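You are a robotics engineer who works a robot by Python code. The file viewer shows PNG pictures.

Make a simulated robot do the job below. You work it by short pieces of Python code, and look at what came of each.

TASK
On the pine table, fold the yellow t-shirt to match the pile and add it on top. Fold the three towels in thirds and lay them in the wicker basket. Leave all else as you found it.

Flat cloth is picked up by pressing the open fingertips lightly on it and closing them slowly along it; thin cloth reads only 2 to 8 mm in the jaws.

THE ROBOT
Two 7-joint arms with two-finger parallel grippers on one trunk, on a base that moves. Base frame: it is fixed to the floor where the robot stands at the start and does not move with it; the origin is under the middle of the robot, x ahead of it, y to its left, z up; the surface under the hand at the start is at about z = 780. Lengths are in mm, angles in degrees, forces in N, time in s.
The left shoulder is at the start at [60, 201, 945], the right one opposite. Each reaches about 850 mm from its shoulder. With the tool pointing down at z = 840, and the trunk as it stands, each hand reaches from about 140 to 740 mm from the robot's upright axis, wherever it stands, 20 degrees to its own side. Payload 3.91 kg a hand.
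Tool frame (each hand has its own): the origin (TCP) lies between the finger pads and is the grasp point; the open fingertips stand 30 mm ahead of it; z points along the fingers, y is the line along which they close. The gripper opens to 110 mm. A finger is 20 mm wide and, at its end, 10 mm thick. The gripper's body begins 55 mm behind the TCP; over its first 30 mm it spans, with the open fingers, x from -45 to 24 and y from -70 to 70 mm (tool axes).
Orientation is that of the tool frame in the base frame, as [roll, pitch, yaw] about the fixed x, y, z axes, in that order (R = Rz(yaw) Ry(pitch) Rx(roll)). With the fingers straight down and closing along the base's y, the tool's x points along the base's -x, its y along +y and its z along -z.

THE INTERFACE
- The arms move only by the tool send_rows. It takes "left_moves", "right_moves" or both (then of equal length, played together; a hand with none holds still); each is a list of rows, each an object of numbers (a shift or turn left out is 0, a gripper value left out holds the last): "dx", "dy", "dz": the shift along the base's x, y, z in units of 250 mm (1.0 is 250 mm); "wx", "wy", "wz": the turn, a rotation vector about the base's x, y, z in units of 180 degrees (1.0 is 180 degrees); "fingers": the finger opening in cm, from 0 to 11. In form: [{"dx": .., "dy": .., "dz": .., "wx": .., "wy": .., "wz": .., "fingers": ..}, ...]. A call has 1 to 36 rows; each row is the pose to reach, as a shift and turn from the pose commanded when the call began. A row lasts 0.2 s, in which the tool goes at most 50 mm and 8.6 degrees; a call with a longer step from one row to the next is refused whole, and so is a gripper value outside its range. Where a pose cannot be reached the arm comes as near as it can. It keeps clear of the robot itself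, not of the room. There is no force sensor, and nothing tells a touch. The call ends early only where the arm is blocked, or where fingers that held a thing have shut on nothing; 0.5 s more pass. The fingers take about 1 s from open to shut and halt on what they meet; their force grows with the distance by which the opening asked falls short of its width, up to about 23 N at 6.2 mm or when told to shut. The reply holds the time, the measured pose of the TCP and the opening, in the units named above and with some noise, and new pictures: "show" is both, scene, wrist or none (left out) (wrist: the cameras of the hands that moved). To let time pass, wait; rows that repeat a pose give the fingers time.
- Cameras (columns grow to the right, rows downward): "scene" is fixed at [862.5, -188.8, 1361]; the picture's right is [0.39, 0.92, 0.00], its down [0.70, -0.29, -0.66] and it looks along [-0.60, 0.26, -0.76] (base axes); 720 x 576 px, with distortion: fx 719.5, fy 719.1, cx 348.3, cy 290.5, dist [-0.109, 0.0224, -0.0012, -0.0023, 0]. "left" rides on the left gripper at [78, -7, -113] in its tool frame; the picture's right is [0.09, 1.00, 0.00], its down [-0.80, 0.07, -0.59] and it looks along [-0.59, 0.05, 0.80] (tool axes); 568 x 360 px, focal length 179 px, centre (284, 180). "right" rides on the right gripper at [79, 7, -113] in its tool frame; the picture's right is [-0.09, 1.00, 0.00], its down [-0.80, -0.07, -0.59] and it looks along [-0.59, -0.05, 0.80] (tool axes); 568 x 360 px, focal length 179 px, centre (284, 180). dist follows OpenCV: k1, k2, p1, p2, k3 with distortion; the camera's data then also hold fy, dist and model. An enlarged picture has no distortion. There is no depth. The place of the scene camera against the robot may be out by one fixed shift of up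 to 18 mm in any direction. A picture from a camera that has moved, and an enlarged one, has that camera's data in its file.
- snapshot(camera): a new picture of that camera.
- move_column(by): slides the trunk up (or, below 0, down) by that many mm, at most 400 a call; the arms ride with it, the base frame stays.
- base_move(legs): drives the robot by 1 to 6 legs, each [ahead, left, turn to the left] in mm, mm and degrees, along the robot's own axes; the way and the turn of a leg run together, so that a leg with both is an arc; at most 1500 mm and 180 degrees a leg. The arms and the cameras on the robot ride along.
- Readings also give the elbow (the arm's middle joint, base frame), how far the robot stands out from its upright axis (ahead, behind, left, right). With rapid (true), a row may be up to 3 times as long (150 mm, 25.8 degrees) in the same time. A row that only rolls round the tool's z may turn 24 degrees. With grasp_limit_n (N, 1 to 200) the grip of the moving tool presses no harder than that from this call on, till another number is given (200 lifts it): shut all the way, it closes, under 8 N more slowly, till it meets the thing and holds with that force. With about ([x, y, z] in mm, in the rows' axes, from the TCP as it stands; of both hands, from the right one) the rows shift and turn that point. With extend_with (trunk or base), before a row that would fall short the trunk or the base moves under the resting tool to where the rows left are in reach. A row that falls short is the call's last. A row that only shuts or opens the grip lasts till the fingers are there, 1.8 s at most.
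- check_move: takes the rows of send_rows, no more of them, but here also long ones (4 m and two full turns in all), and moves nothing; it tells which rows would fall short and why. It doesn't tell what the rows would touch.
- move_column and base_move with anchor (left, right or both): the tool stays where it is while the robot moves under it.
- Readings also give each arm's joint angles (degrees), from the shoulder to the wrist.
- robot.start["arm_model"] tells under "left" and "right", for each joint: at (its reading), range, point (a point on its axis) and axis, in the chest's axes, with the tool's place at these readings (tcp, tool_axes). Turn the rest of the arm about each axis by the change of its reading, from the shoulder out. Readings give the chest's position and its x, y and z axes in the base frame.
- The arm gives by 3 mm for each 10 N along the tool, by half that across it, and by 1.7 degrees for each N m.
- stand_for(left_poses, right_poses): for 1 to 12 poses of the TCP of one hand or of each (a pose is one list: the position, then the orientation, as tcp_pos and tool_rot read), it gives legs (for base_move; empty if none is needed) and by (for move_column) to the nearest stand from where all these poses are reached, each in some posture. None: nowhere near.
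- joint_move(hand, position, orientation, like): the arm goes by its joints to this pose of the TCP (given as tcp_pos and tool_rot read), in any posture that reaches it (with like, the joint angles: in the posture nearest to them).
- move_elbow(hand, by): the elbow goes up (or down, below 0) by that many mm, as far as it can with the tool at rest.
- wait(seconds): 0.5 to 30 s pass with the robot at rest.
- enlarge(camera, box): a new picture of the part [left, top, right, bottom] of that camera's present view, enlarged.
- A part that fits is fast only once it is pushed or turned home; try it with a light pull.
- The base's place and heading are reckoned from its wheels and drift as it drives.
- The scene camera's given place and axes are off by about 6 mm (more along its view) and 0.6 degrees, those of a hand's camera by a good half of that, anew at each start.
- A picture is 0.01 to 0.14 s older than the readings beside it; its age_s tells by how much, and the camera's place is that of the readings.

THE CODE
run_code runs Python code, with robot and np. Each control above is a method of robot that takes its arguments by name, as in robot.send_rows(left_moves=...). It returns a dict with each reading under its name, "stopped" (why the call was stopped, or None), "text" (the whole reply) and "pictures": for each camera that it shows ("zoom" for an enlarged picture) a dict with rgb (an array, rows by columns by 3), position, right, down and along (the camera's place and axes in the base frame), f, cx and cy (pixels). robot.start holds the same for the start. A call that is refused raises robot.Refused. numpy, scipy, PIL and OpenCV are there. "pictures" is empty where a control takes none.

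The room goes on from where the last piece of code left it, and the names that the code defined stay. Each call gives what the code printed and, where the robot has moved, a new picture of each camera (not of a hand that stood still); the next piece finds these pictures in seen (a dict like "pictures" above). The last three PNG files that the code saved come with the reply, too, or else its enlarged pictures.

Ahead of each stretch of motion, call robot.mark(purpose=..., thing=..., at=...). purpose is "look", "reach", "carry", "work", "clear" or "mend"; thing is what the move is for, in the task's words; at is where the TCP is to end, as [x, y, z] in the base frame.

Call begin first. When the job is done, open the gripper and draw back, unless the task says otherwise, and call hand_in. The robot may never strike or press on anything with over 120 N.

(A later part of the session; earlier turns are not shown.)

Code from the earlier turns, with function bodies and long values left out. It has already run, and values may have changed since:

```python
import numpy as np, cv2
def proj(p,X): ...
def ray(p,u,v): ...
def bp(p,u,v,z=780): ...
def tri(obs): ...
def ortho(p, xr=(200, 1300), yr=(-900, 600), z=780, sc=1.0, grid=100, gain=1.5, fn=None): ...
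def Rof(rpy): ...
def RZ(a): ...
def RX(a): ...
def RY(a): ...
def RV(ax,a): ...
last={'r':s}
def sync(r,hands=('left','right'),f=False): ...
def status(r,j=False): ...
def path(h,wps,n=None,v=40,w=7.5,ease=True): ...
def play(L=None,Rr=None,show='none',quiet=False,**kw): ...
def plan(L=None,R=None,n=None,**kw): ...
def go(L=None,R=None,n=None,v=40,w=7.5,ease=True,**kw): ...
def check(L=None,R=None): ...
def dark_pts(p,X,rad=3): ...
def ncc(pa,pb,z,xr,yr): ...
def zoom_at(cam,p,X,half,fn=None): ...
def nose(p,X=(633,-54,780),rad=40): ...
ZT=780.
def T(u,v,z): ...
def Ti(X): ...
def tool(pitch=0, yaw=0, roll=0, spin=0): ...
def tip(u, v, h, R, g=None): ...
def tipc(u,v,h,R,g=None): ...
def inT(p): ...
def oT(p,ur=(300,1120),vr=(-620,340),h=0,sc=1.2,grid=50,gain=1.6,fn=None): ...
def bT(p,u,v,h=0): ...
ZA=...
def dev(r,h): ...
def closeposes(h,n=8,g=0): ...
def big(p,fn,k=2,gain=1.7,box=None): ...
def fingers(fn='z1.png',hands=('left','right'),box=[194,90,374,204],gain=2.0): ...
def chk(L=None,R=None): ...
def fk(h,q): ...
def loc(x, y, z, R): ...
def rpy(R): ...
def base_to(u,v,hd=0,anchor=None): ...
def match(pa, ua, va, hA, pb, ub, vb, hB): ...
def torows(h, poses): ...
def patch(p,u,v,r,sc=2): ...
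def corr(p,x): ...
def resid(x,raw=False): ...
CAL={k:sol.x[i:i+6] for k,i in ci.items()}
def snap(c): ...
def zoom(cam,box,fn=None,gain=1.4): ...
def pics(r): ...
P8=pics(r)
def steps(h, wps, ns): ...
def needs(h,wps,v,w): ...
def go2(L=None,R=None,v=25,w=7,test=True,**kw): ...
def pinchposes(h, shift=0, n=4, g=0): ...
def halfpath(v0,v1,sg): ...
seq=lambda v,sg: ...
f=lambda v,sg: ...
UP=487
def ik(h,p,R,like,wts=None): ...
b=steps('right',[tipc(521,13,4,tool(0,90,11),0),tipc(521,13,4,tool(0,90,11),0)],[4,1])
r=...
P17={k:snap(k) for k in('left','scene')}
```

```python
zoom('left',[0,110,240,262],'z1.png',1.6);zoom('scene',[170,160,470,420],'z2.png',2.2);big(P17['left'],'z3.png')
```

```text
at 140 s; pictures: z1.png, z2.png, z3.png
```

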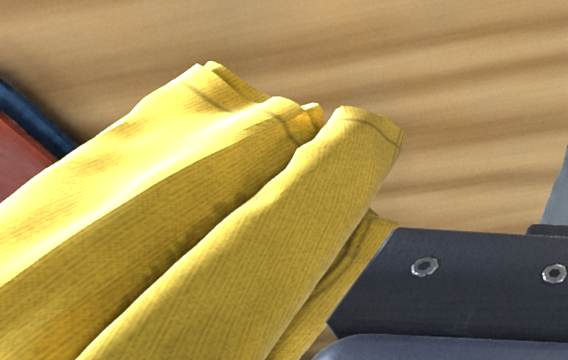

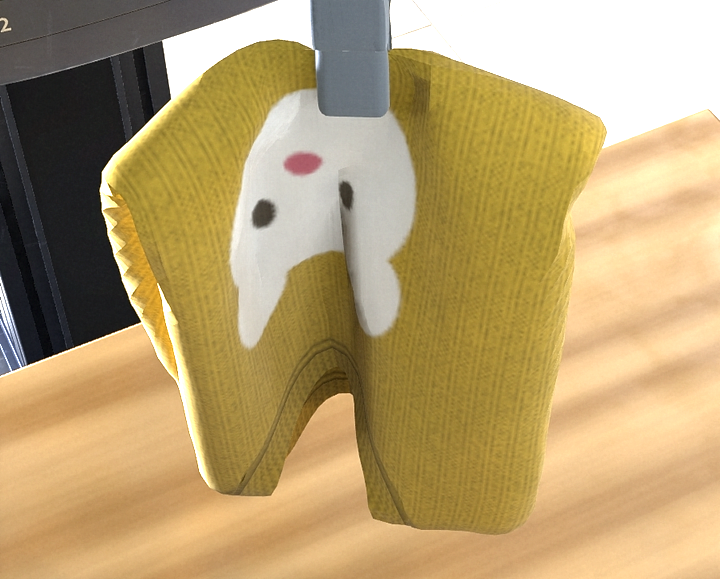

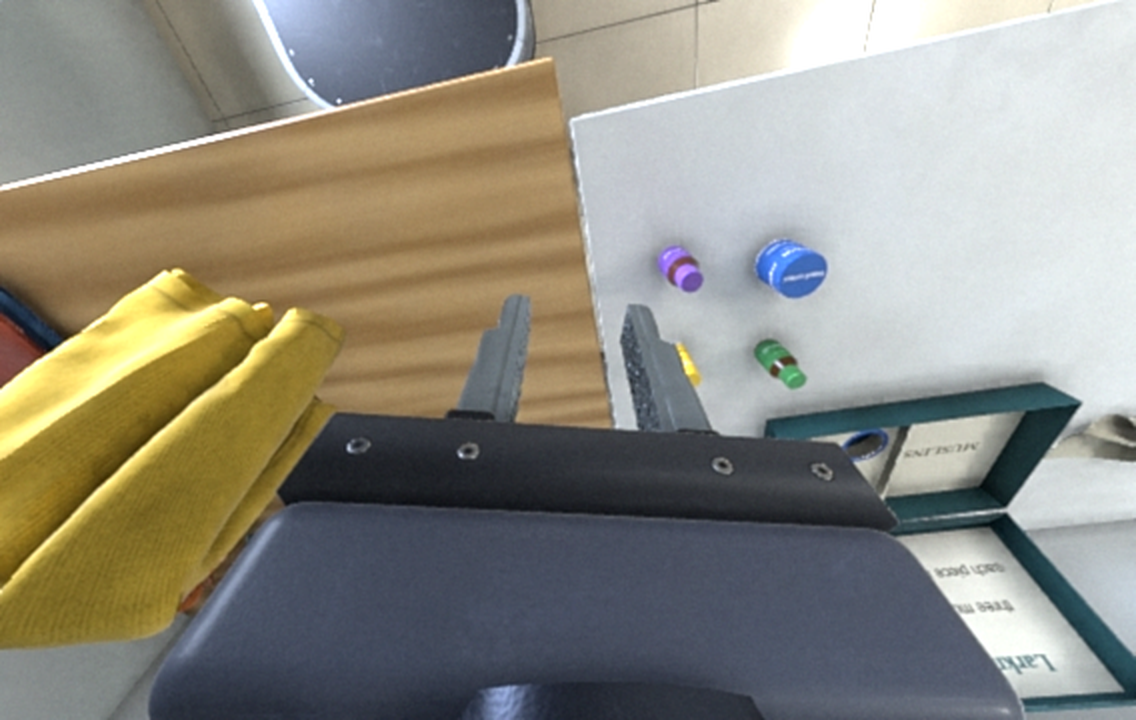

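```python
W=[tipc(505,-150,292,tool(0,38,0)),tipc(UP,-400,295,tool(0,8,-10)),tipc(UP,-505,285,tool(0,0,-16)),tipc(UP,-506,256,tool(0,0,-18))]
r=go2(None,W,v=32,w=7,quiet=True);status(r,True)
if r is not None and not r['stopped']:
    W=[tipc(UP,-478,222,tool(0,0,-24)),tipc(UP,-385,132,tool(0,0,-36)),tipc(UP,-322,78,tool(0,0,-44)),tipc(UP,-292,54,tool(0,0,-48))]
    r=go2(None,W,v=18,w=6,show='both');status(r,True)
    P18={k:snap(k) for k in('left','right','scene')}
    oT(P18['right'],(340,660),(-600,-200),h=45,sc=2.5,fn='z1.png');
```

```text
t 144.8 stopped None
left [450.3, 202.3, 1010.3] [180.0, -5.2, 169.5] gap 40.5 | cmd [ 450.5  202.8 1009.9] 40.0 ('J', [5.2, 19.3, 4.0, 107.7, -26.3, 60.5, -0.6], 'E', [213.1, 243.0, 1392.0])
right [523.4, -560.1, 1064.9] [-162.1, 0.1, -175.7] gap 4.0 | cmd [ 523.7 -559.9 1064.5] 0.0 ('J', [-26.2, 53.5, -97.8, 89.6, -141.7, -61.4, 114.8], 'E', [380.0, -224.0, 1326.0])
t 149.2 stopped None
left [450.2, 203.3, 1010.1] [-179.9, -5.1, 169.5] gap 40.5 | cmd [ 450.5  202.8 1009.9] 40.0 
right [505.7, -332.4, 854.5] [-131.9, 0.1, -175.3] gap 4.0 | cmd [ 506.3 -333.5  854.1] 0.0 
t 149.2 stopped None
left [450.2, 203.3, 1010.1] [-179.9, -5.1, 169.5] gap 40.5 | cmd [ 450.5  202.8 1009.9] 40.0 ('J', [5.2, 19.3, 4.0, 107.6, -26.3, 60.7, -0.7], 'E', [213.1, 243.0, 1392.0])
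right [505.7, -332.4, 854.5] [-131.9, 0.1, -175.3] gap 4.0 | cmd [ 506.3 -333.5  854.1] 0.0 ('J', [-60.4, 109.5, -81.0, 108.5, -128.1, -43.2, 158.1], 'E', [275.0, 24.0, 1084.0])
at 150 s; pictures: scene, right, z1.png
```

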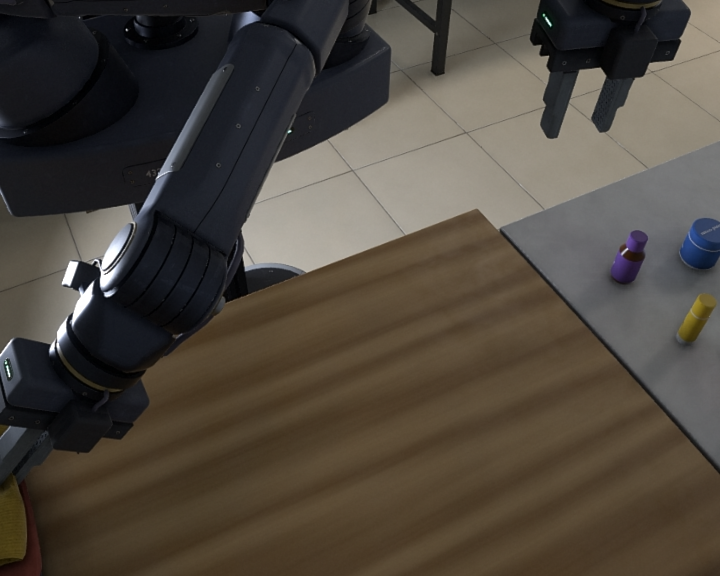

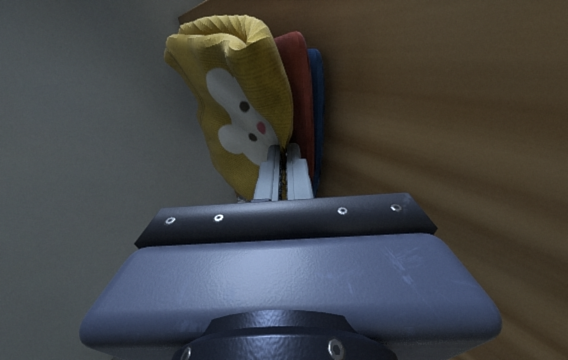

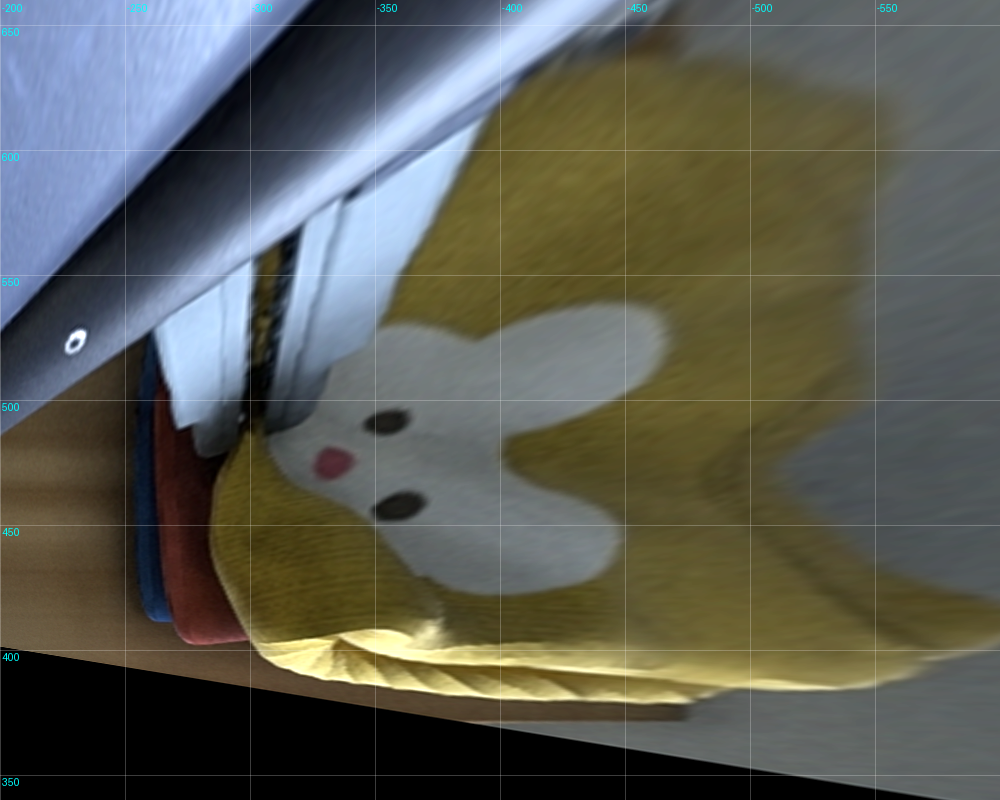

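```python
b=steps('right',[tipc(UP,-281,53,tool(0,0,-48)),tipc(UP,-281,54,tool(0,0,-48),20),tipc(UP,-281,54,tool(0,0,-48),20)],[2,1,2])
r=play(None,b,quiet=True)
robot.mark(purpose='clear',thing='yellow t-shirt',at=list(tipc(490,-330,220,tool(0))[0]))
r=go2(None,[tipc(UP,-256,78,tool(0,0,-46),20),tipc(UP,-240,170,tool(0,0,-30),20)],v=22,show='none');status(r,True)
p,R,_=tipc(500,-340,215,tool(0))
r=robot.joint_move(hand='right',position=[float(x) for x in p],orientation=rpy(R),like=[5,25,0,100,-25,65,15]);last['r']=r;sync(r,['right']);status(r,True)
P19={k:snap(k) for k in('left','right','scene')}
zp2=zoom('right',[140,0,390,158],'z2.png',2.0)
oT(zp2,(340,660),(-600,-200),h=55,sc=2.5,fn='z1.png');
```

```text
t 156.7 stopped None
left [450.2, 203.3, 1010.1] [-179.9, -5.1, 169.5] gap 40.5 | cmd [ 450.5  202.8 1009.9] 40.0 
right [502.0, -289.2, 976.2] [-150.0, 0.0, -175.7] gap 20.0 | cmd [ 502.8 -289.   976. ] 20.0 
t 156.7 stopped None
left [450.2, 203.3, 1010.1] [-179.9, -5.1, 169.5] gap 40.5 | cmd [ 450.5  202.8 1009.9] 40.0 ('J', [5.3, 19.4, 4.0, 107.7, -26.3, 60.5, -0.6], 'E', [213.1, 243.0, 1392.0])
right [502.0, -289.2, 976.2] [-150.0, 0.0, -175.7] gap 20.0 | cmd [ 502.8 -289.   976. ] 20.0 ('J', [-65.9, 85.7, -92.5, 110.7, -134.7, -57.7, 146.6], 'E', [257.0, 4.0, 1226.0])
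t 160.9 stopped None
left [450.4, 202.2, 1010.3] [180.0, -5.2, 169.5] gap 40.5 | cmd [ 450.5  202.8 1009.9] 40.0 ('J', [5.2, 19.3, 4.0, 107.6, -26.3, 60.6, -0.7], 'E', [213.1, 243.0, 1392.0])
right [525.4, -403.8, 1024.4] [-179.8, -0.2, -175.8] gap 20.0 | cmd [ 525.4 -403.8 1024.4] 20.0 ('J', [18.8, 18.7, 6.6, 98.9, -25.3, 60.5, -0.4], 'E', [253.0, -421.1, 1385.0])
at 161 s; pictures: scene, right, z2.png, z1.png
```

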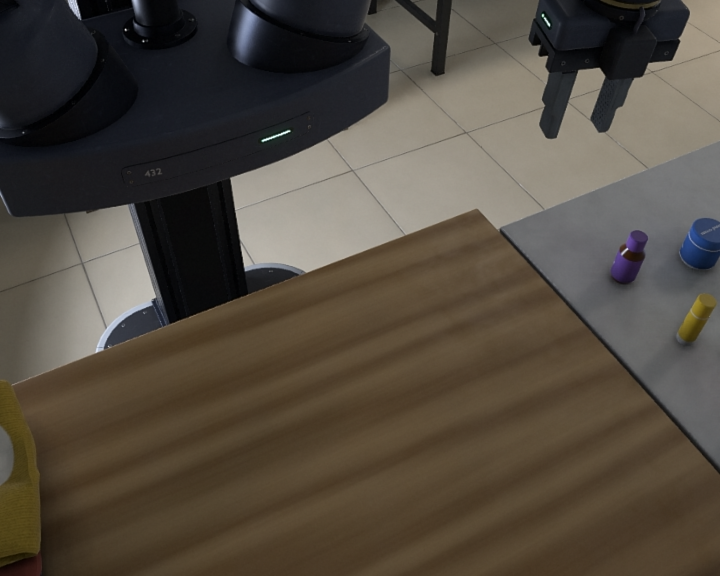

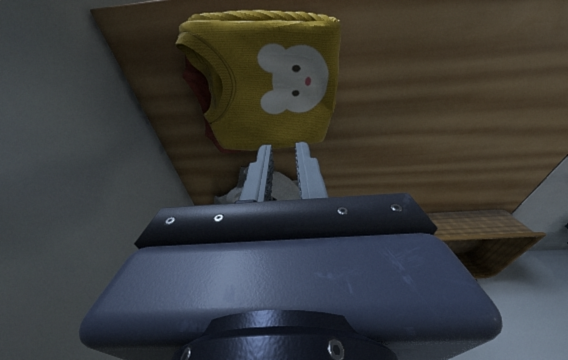

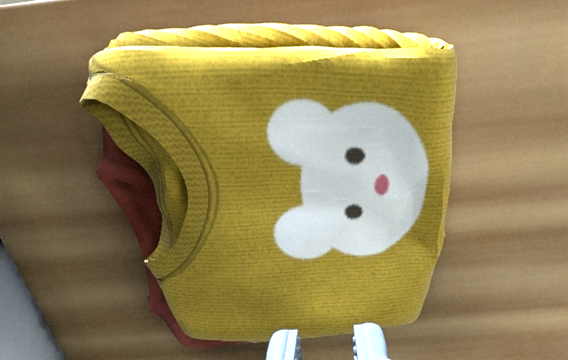

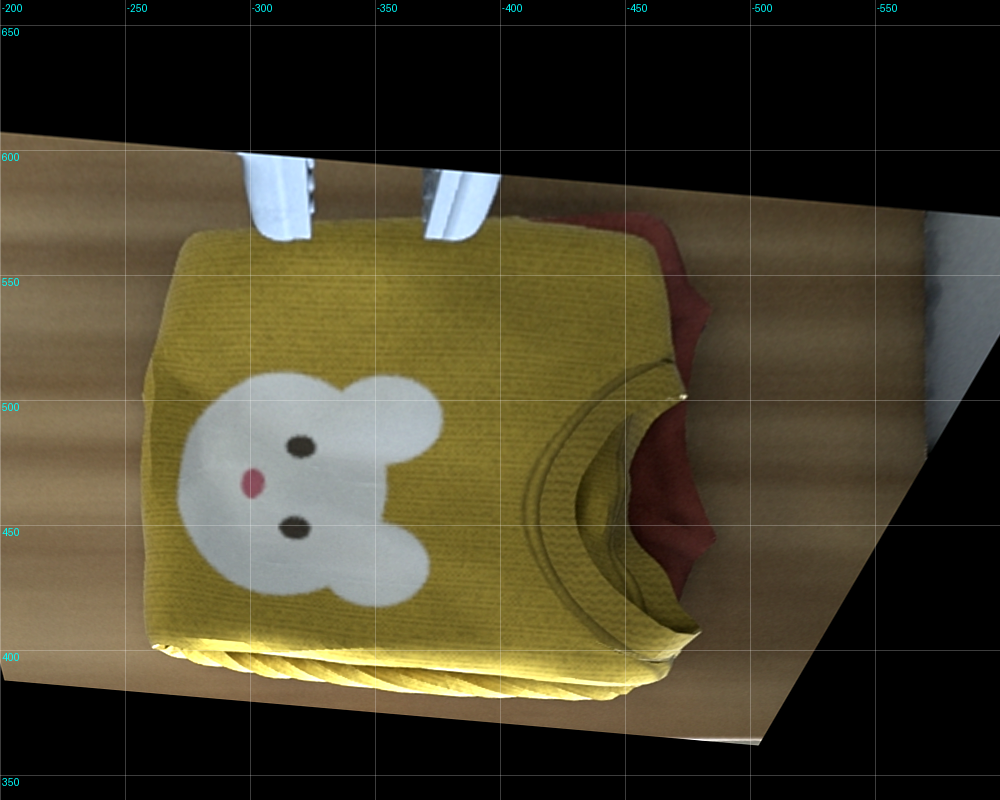

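```python
ZW=corr(ZA['white'],CAL['right']);ZTl=corr(ZA['teal'],CAL['right']);ZO=corr(ZA['orange'],CAL['right']);ZTL=corr(ZA['tealL'],CAL['left'])
oT(ZW,(600,820),(-590,-270),h=10,sc=3.4,fn='z1.png',gain=2.2);oT(ZTl,(780,1040),(-460,-120),h=10,sc=3.2,fn='z2.png',gain=3);oT(ZO,(790,1050),(-640,-330),h=10,sc=3.4,fn='z3.png',gain=3);
```

```text
at 161 s; pictures: z1.png, z2.png, z3.png
```

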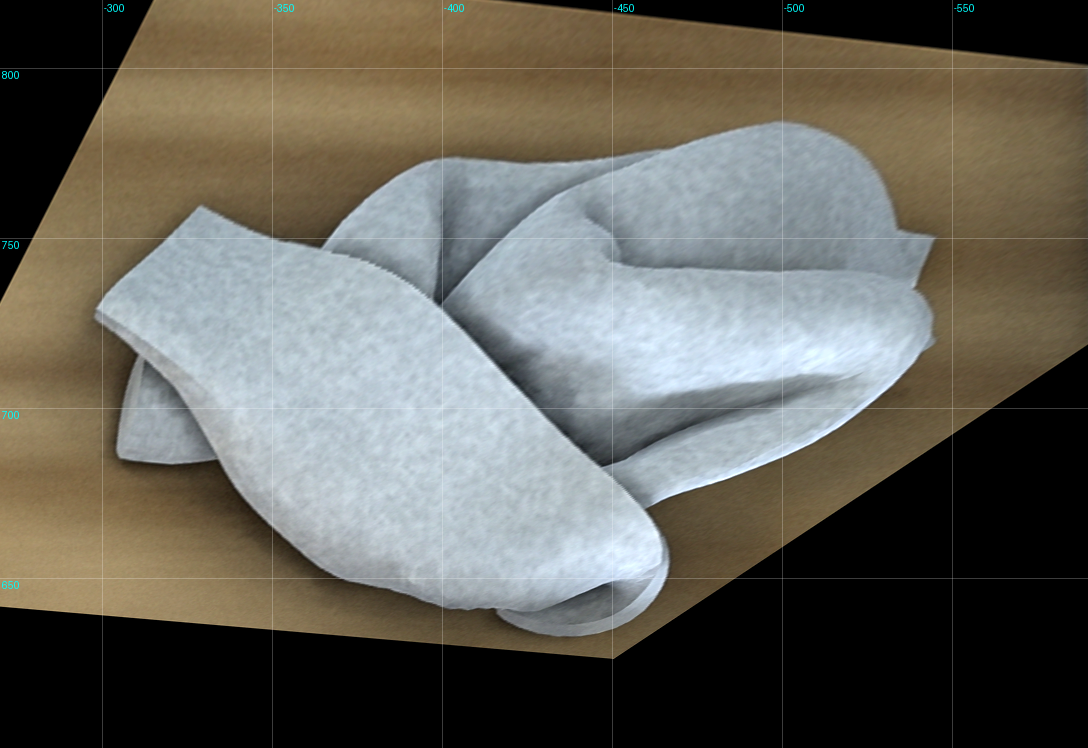

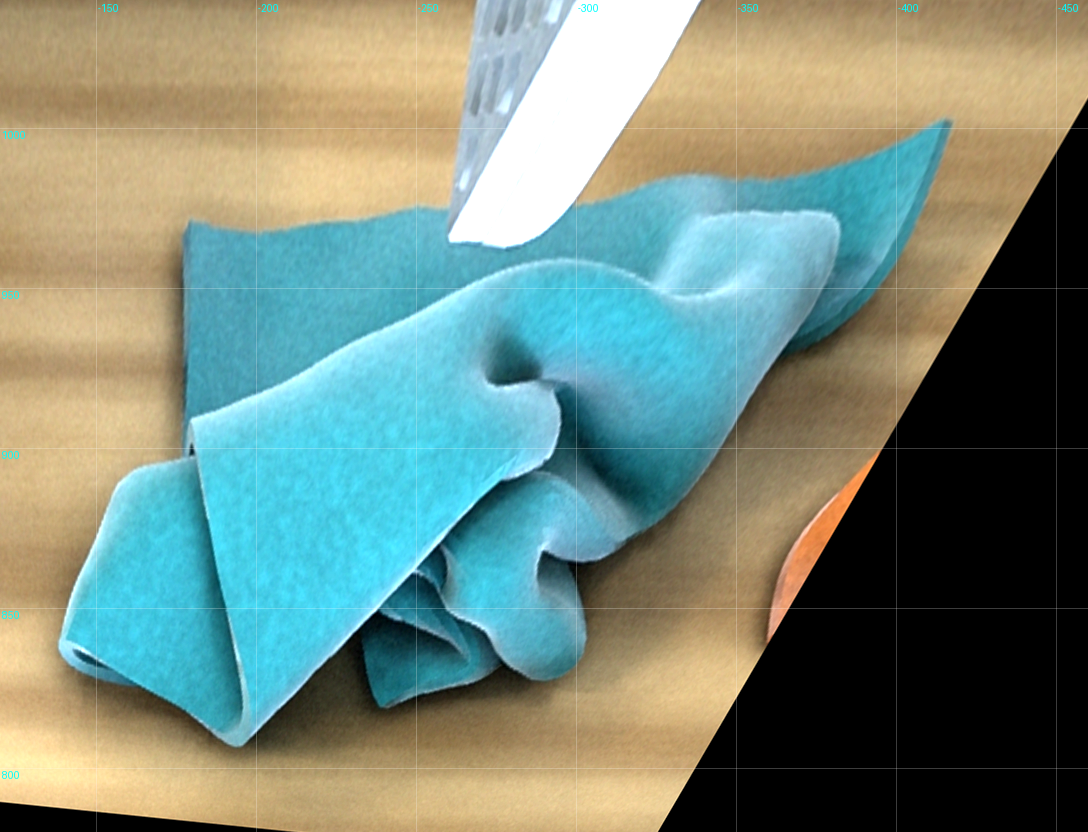

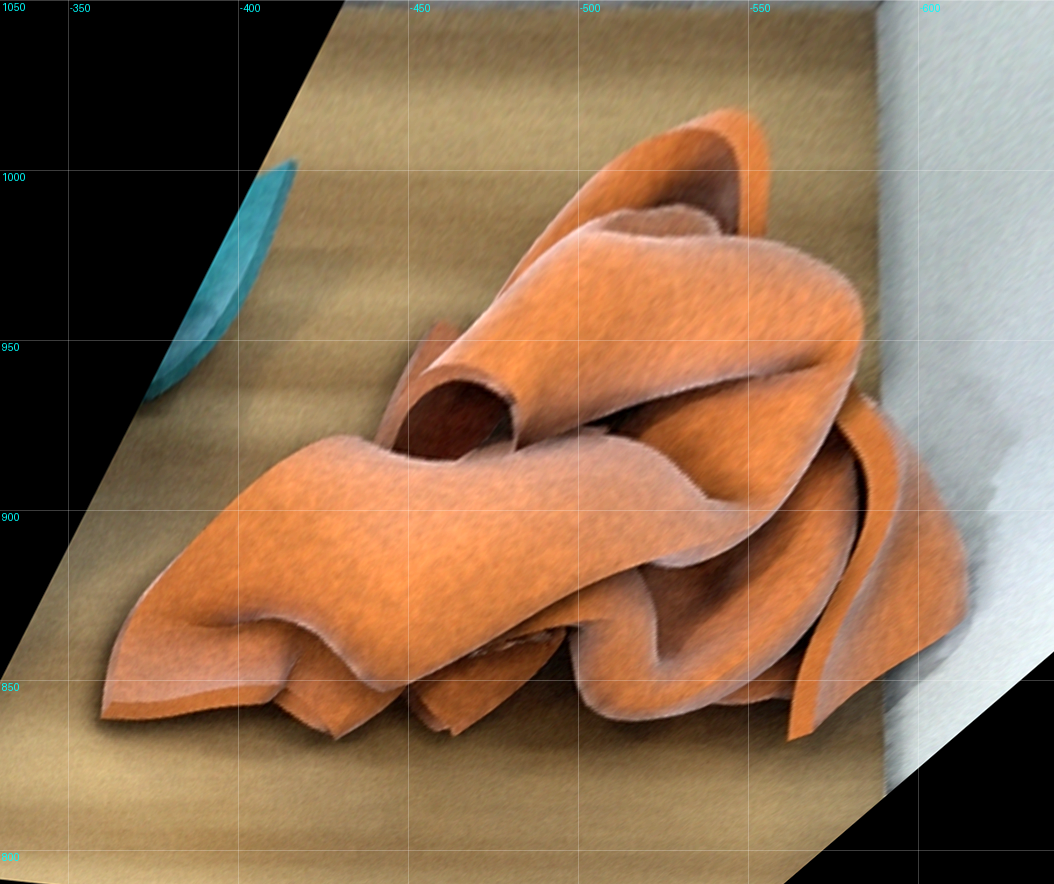

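```python
robot.mark(purpose='reach',thing='white towel',at=list(T(740,-320,ZT+40)))
r=robot.move_column(by=45);last['r']=r;sync(r)
r=base_to(175,-35);status(r,True)
P20={k:snap(k) for k in('left','right','scene')}
zw=zoom('right',[160,20,380,160],'z2.png',2.0)
oT(zw,(600,850),(-590,-250),h=10,sc=3.2,fn='z1.png',gain=2.2);
```

```text
base [180.9, -119.0, 4.2] T [179.1 -30.8   0. ] stopped None stands out [480.0, 290.0, 390.0, 410.0]
t 163.9 stopped None
left [561.8, 170.2, 1055.5] [180.0, -5.1, 169.5] gap 40.5 | cmd [ 561.8  170.2 1055.5] 40.0 ('J', [6.4, 19.3, 5.4, 107.5, -26.7, 60.9, -0.3], 'E', [324.0, 212.0, 1436.0])
right [636.6, -436.3, 1069.7] [-179.8, -0.2, -175.7] gap 20.0 | cmd [ 636.6 -436.3 1069.7] 20.0 ('J', [19.3, 18.6, 7.2, 98.9, -25.5, 60.7, -0.3], 'E', [364.0, -454.0, 1429.0])
at 164 s; pictures: scene, right, left, z2.png, z1.png
```

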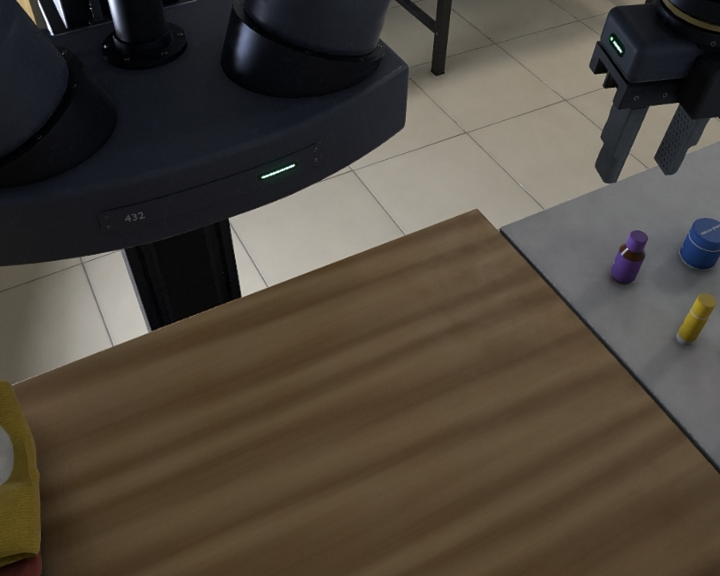

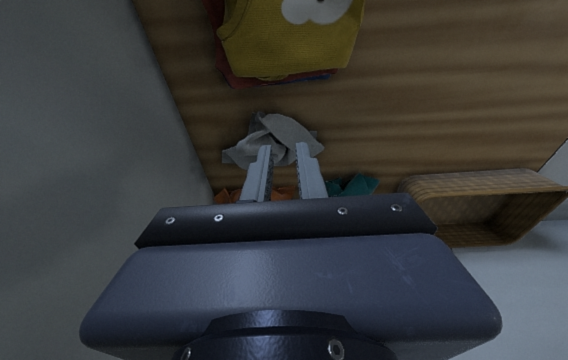

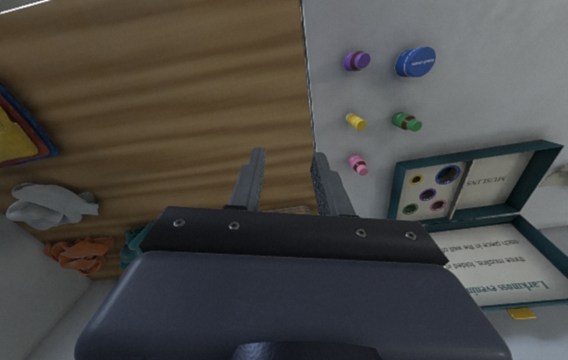

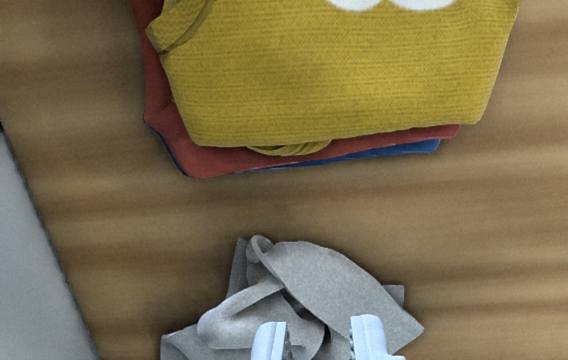

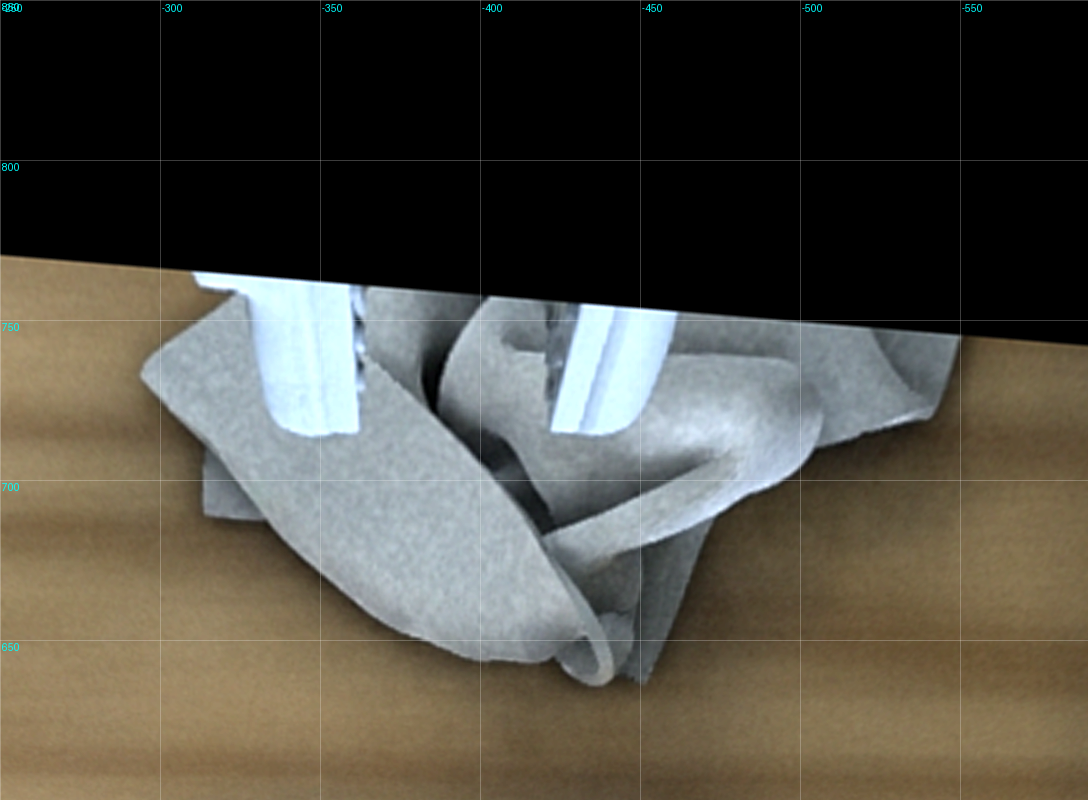

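```python
zwl=zoom('left',[0,170,110,240],'z1.png',2.4)
oT(zwl,(600,850),(-590,-250),h=10,sc=3.2,fn='z2.png',gain=2.4)
big(corr(P8['left'],np.zeros(6)),'z3.png',k=6,gain=2.5,box=[0,20,140,140])
```

```text
at 164 s; pictures: z1.png, z2.png, z3.png
```

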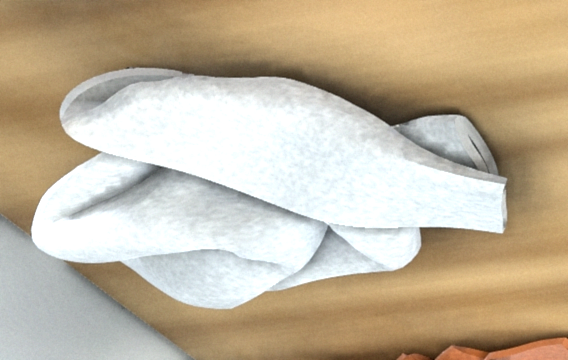

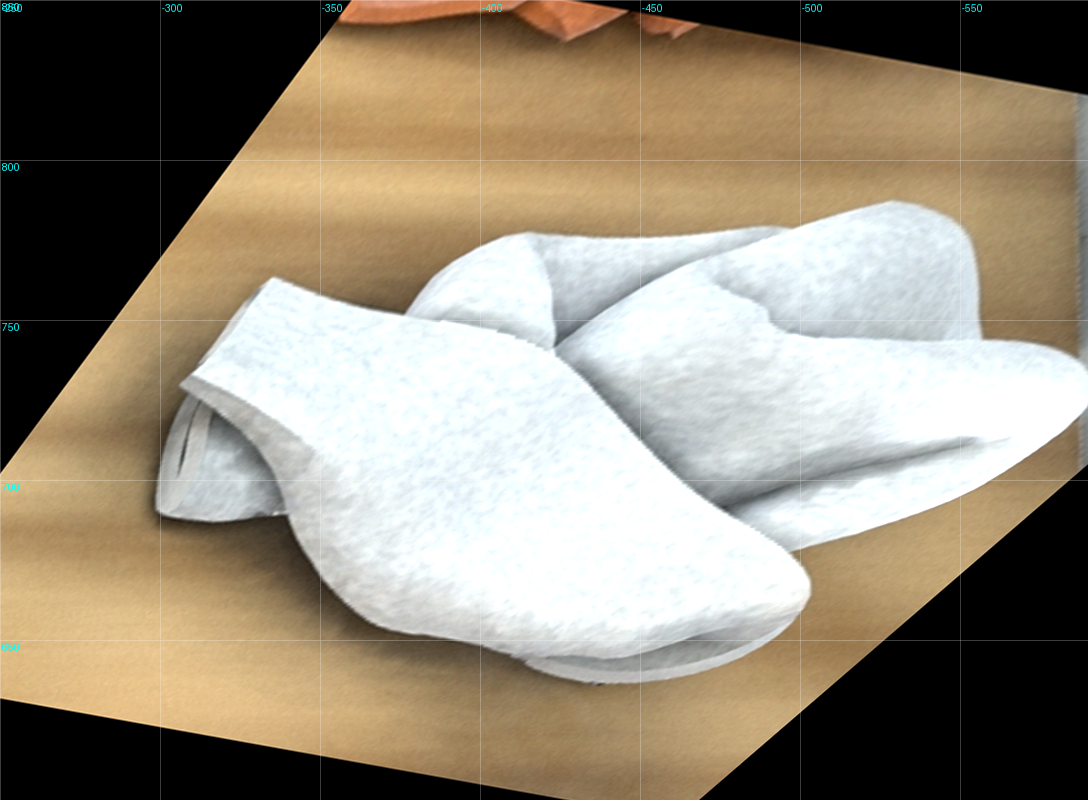

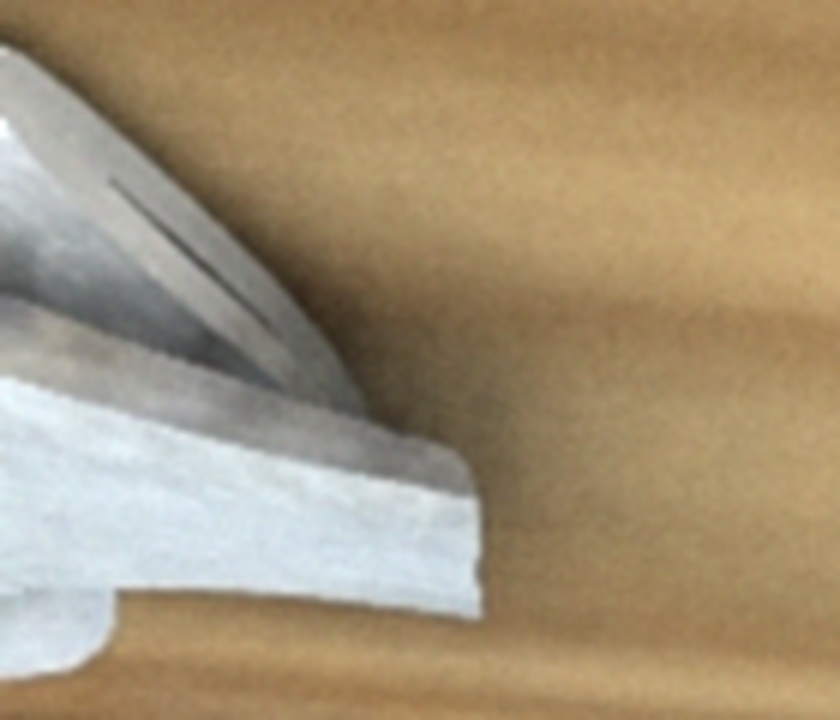

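```python
print(match(ZW,759,-329,10,zwl,763,-336,10),match(ZW,727,-298,10,zwl,730,-307,10))
r=go2(None,[tipc(700,-345,150,tool(0,45),36),tipc(745,-328,70,tool(0,90),36)],v=40,w=8.3,show='wrist');status(r,True)
zw2=zoom('right',[190,40,390,167],'z2.png',2.0)
oT(zw2,(670,810),(-420,-260),h=15,sc=6,grid=20,fn='z1.png',gain=2.2);
```

```text
(array([ 757.4, -326.1,   15.6]), [1.7, 1.7]) (array([ 723.6, -293.6,   18.7]), [1.4, 1.4])
t 167.4 stopped None
left [562.0, 170.2, 1055.4] [180.0, -5.2, 169.5] gap 40.5 | cmd [ 561.8  170.2 1055.5] 40.0 
right [767.8, -370.0, 880.6] [179.8, 0.0, -85.7] gap 36.2 | cmd [ 768.  -371.9  880. ] 36.0 
t 167.4 stopped None
left [562.0, 170.2, 1055.4] [180.0, -5.2, 169.5] gap 40.5 | cmd [ 561.8  170.2 1055.5] 40.0 ('J', [6.4, 19.2, 5.4, 107.6, -26.7, 60.9, -0.3], 'E', [323.0, 212.0, 1436.0])
right [767.8, -370.0, 880.6] [179.8, 0.0, -85.7] gap 36.2 | cmd [ 768.  -371.9  880. ] 36.0 ('J', [22.0, 58.3, 18.6, 74.0, -45.4, 54.2, -73.4], 'E', [529.9, -460.0, 1270.0])
at 167 s; pictures: scene, right, z2.png, z1.png
```

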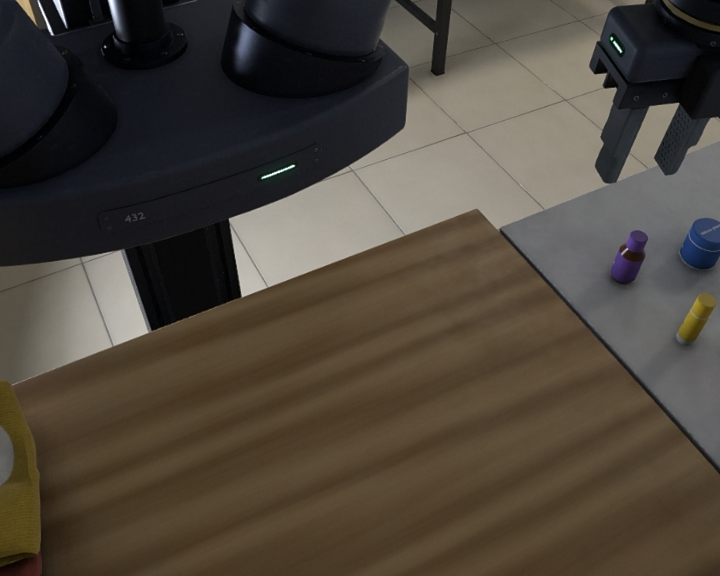

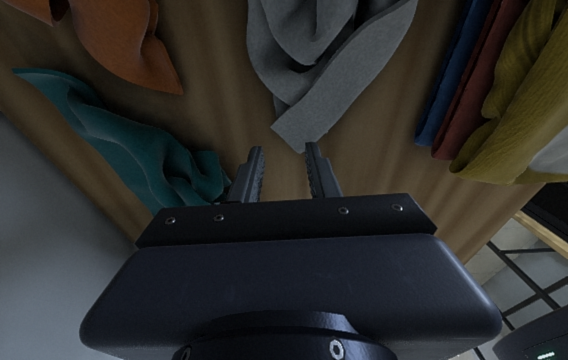

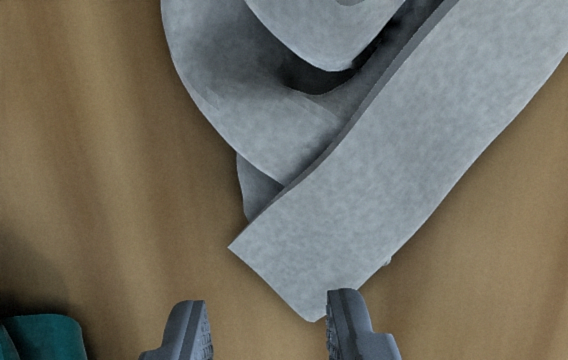

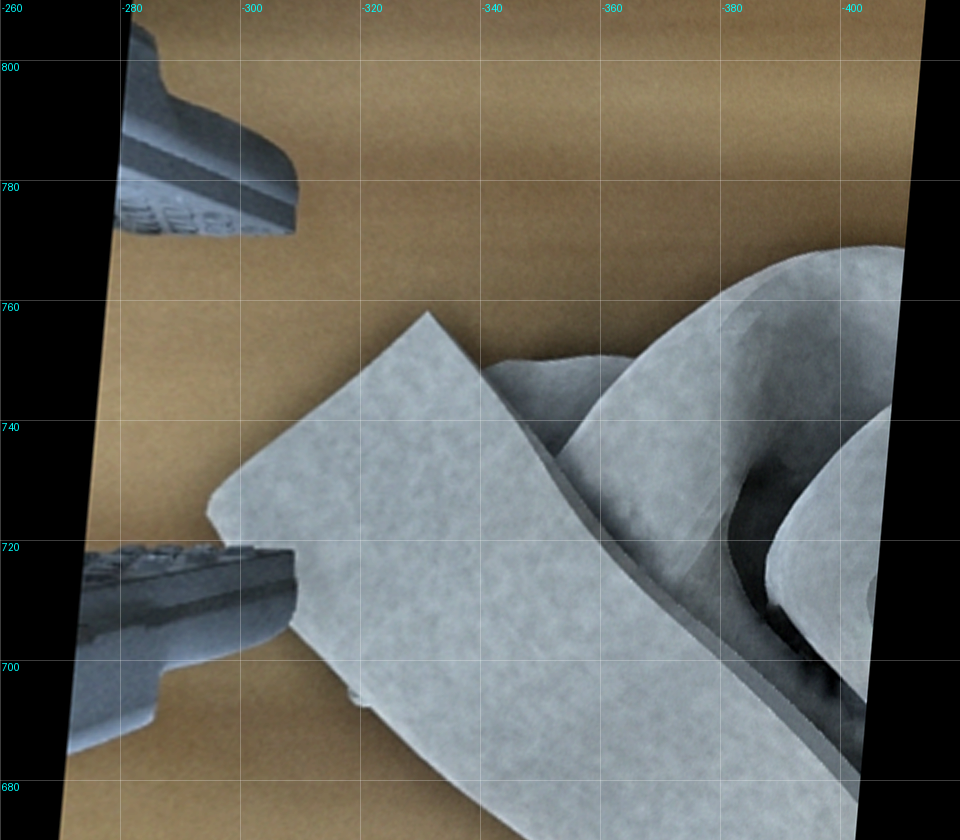

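```python
r=go2(None,[tipc(746,-330,35,tool(0,90,13)),tipc(745,-330,11.5,tool(0,90,13))],v=15,quiet=True);print(dev(r,'right'))
b=steps('right',[tipc(739,-330,11,tool(0,90,13),0),tipc(739,-330,11,tool(0,90,13),0)],[4,1])
r=play(None,b,show='wrist');print(dev(r,'right'))
fingers('z1.png',hands=('right',))
```

```text
[-0.3  1.2  0.5]
t 170.3 stopped None
left [562.0, 170.3, 1055.4] [180.0, -5.2, 169.5] gap 40.5 | cmd [ 561.8  170.2 1055.5] 40.0 
right [768.6, -372.8, 820.7] [166.7, 0.1, -85.7] gap 3.0 | cmd [ 768.9 -373.8  820.2] 0.0 
[-0.3  1.   0.5]
at 170 s; pictures: scene, right, z1.png
```

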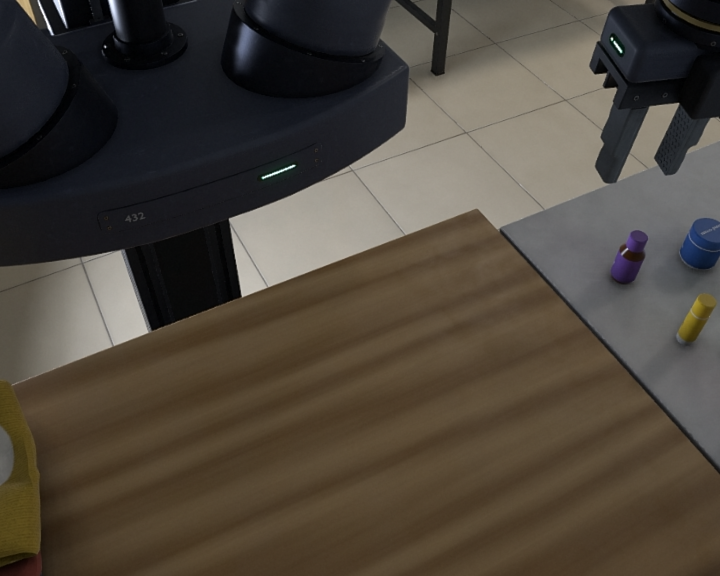

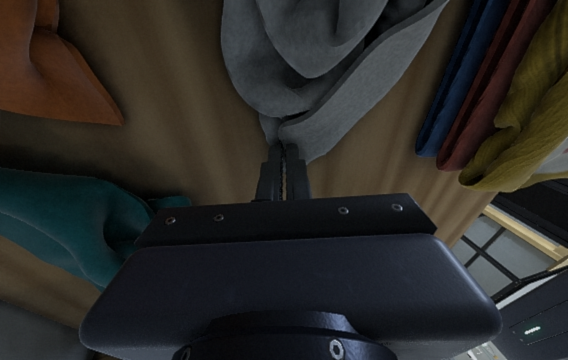

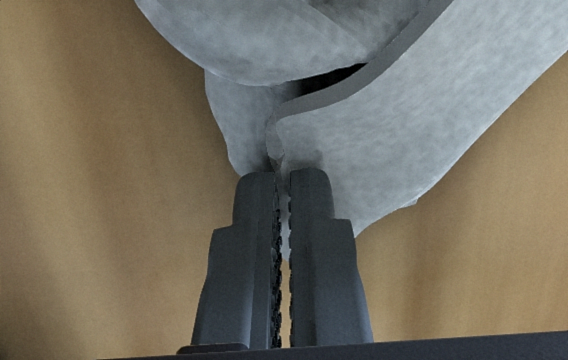

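```python
robot.mark(purpose='carry',thing='white towel',at=list(tipc(600,-30,480,tool(20,90,-35))[0]))
W=[tipc(738,-332,80,tool(0,90,8)),tipc(725,-335,220,tool(5,90,-8)),tipc(690,-240,370,tool(12,90,-22)),tipc(640,-110,460,tool(18,90,-32)),tipc(600,-30,480,tool(20,90,-35))]
r=go2(None,W,v=30,show='both');status(r,True)
P21={k:snap(k) for k in('left','right','scene')}
```

```text
STOPPED: time: 173.5
left_tcp_pos: [562.3, 170.2, 1055.3]
left_tool_rot: [180.0, -5.2, 169.5]
left_finger_gap: 40.5
left_joint angles: [6.4, 19.3, 5.4, 107.4, -26.7, 61.0, -0.4]
left_elbow: [324.0, 212.0, 1435.0]
right_tcp_pos: [702.0, -304.7, 1158.7]
right_tool_rot: [-159.5, 10.6, -81.7]
right_finger_gap: 0.0
right_joint angles: [28.3, 17.9, 38.4, 95.8, -26.4, 53.3, -75.9]
right_elbow: [355.0, -468.0, 1425.0]
right joints allow a turn about the tool's z of: [260.0, -120.0]
trunk travel left (down, up): [-584.0, 6.0]
robot x, y, heading: [180.8, -119.0, 4.2]
stands out: [540.0, 290.0, 390.0, 430.0]
chest position: [179.3, -122.1, 1139.4]
chest axes: [[0.9972, 0.0742, -0.0018], [-0.0742, 0.9972, 0.0001], [0.0018, 0.0, 1.0]]
stopped in row 14 (right hand): the held thing left the tool; the commanded pose is now the measured one
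t 173.5 stopped stopped in row 14 (right hand): the held thing left the tool; the commanded pose is now the measured one
left [562.3, 170.2, 1055.3] [180.0, -5.2, 169.5] gap 40.5 | cmd [ 561.8  170.2 1055.5] 40.0 
right [702.0, -304.7, 1158.7] [-159.5, 10.6, -81.7] gap 0.0 | cmd [ 702.  -304.7 1158.7] 0.0 
t 173.5 stopped stopped in row 14 (right hand): the held thing left the tool; the commanded pose is now the measured one
left [562.3, 170.2, 1055.3] [180.0, -5.2, 169.5] gap 40.5 | cmd [ 561.8  170.2 1055.5] 40.0 ('J', [6.4, 19.3, 5.4, 107.4, -26.7, 61.0, -0.4], 'E', [324.0, 212.0, 1435.0])
right [702.0, -304.7, 1158.7] [-159.5, 10.6, -81.7] gap 0.0 | cmd [ 702.  -304.7 1158.7] 0.0 ('J', [28.3, 17.9, 38.4, 95.8, -26.4, 53.3, -75.9], 'E', [355.0, -468.0, 1425.0])
at 174 s; pictures: scene, right
```

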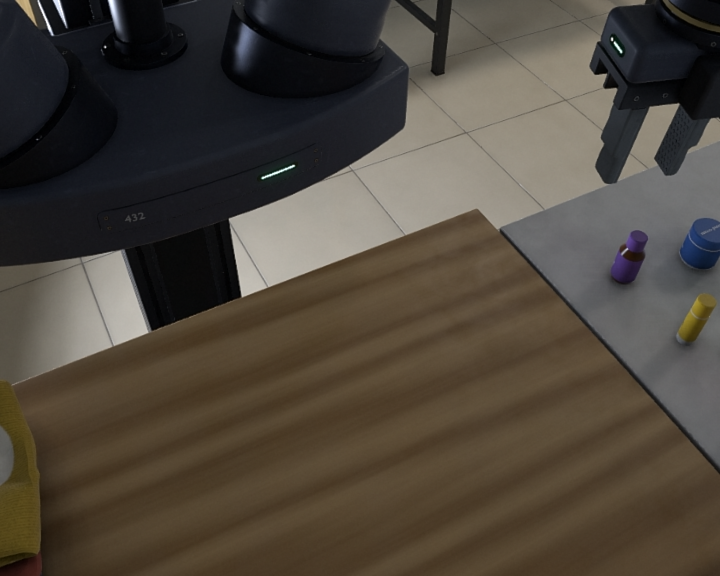

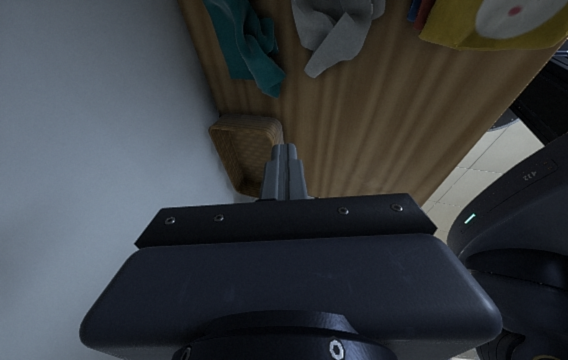

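```python
zw3=zoom('right',[240,0,420,114],'z2.png',2.4)
zwl=zoom('left',[0,150,150,245],'z3.png',2.0)
oT(zw3,(600,900),(-500,-150),h=10,sc=3,fn='z1.png',gain=2.6);
```

```text
at 174 s; pictures: z2.png, z3.png, z1.png
```

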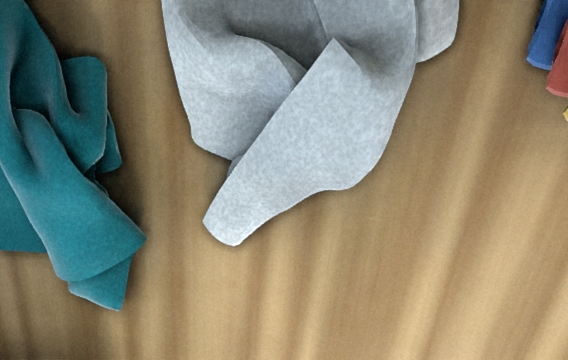

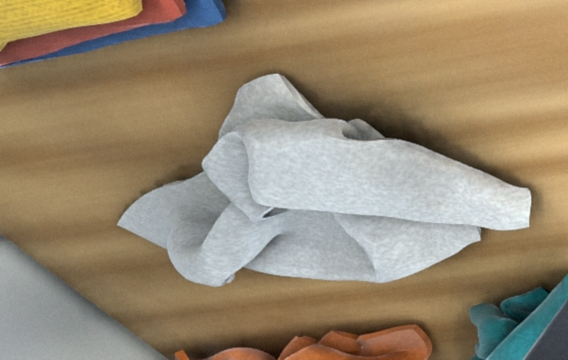

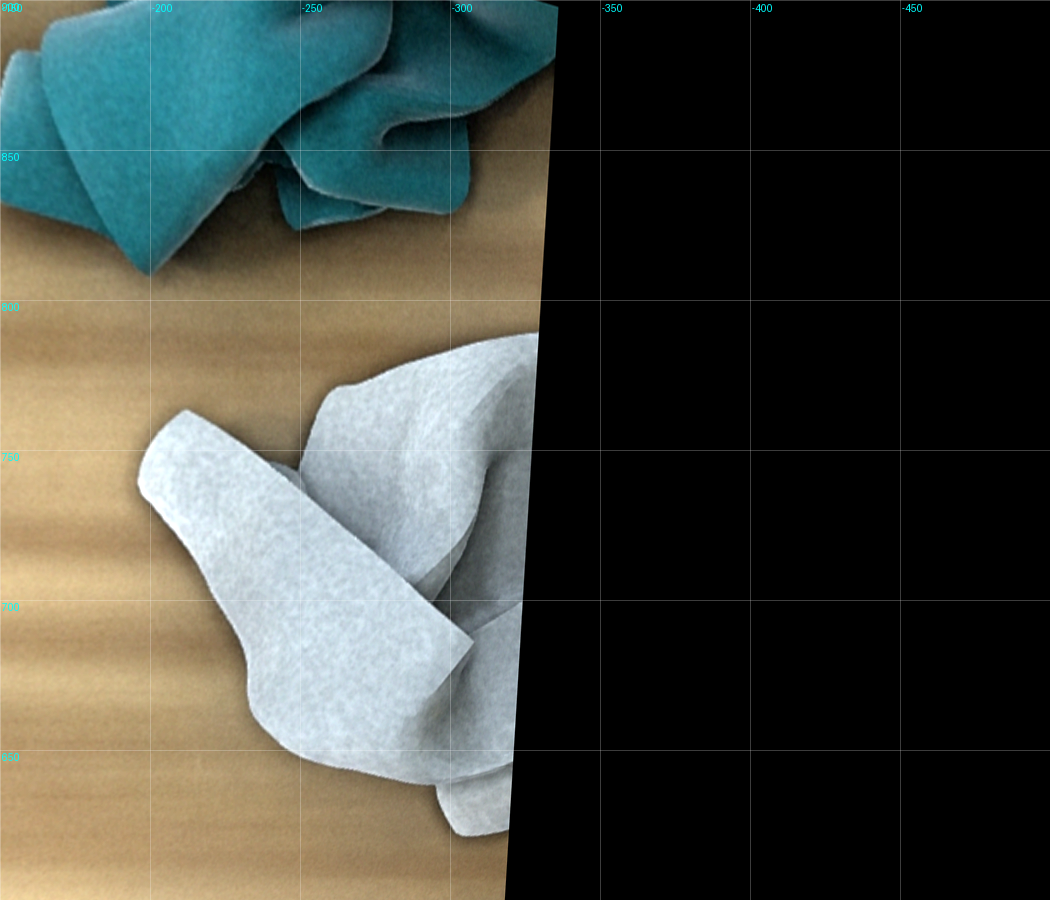

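```python
robot.mark(purpose='mend',thing='white towel (grip the corner again)',at=list(tip(741,-216,2,tool(0,50))[0]))
r=go2(None,[tipc(715,-235,200,tool(4,68,-8),58),tipc(738,-219,55,tool(0,50),58)],v=42,w=8,show='wrist');status(r,True)
zw2=zoom('right',[190,40,390,167],'z2.png',2.0)
oT(zw2,(670,810),(-300,-140),h=15,sc=6,grid=20,fn='z1.png',gain=2.2);
```

```text
t 175.7 stopped None
left [562.1, 170.5, 1055.3] [-180.0, -5.1, 169.5] gap 40.5 | cmd [ 561.8  170.2 1055.5] 40.0 
right [752.5, -263.5, 864.3] [179.8, -0.4, -125.5] gap 57.8 | cmd [ 752.6 -263.7  865. ] 58.0 
t 175.7 stopped None
left [562.1, 170.5, 1055.3] [-180.0, -5.1, 169.5] gap 40.5 | cmd [ 561.8  170.2 1055.5] 40.0 ('J', [6.4, 19.1, 5.4, 107.7, -26.8, 60.8, -0.3], 'E', [323.0, 212.0, 1436.0])
right [752.5, -263.5, 864.3] [179.8, -0.4, -125.5] gap 57.8 | cmd [ 752.6 -263.7  865. ] 58.0 ('J', [8.7, 62.0, 13.2, 77.5, -43.8, 49.7, -21.1], 'E', [553.0, -393.0, 1274.0])
at 176 s; pictures: scene, right, z2.png, z1.png
```

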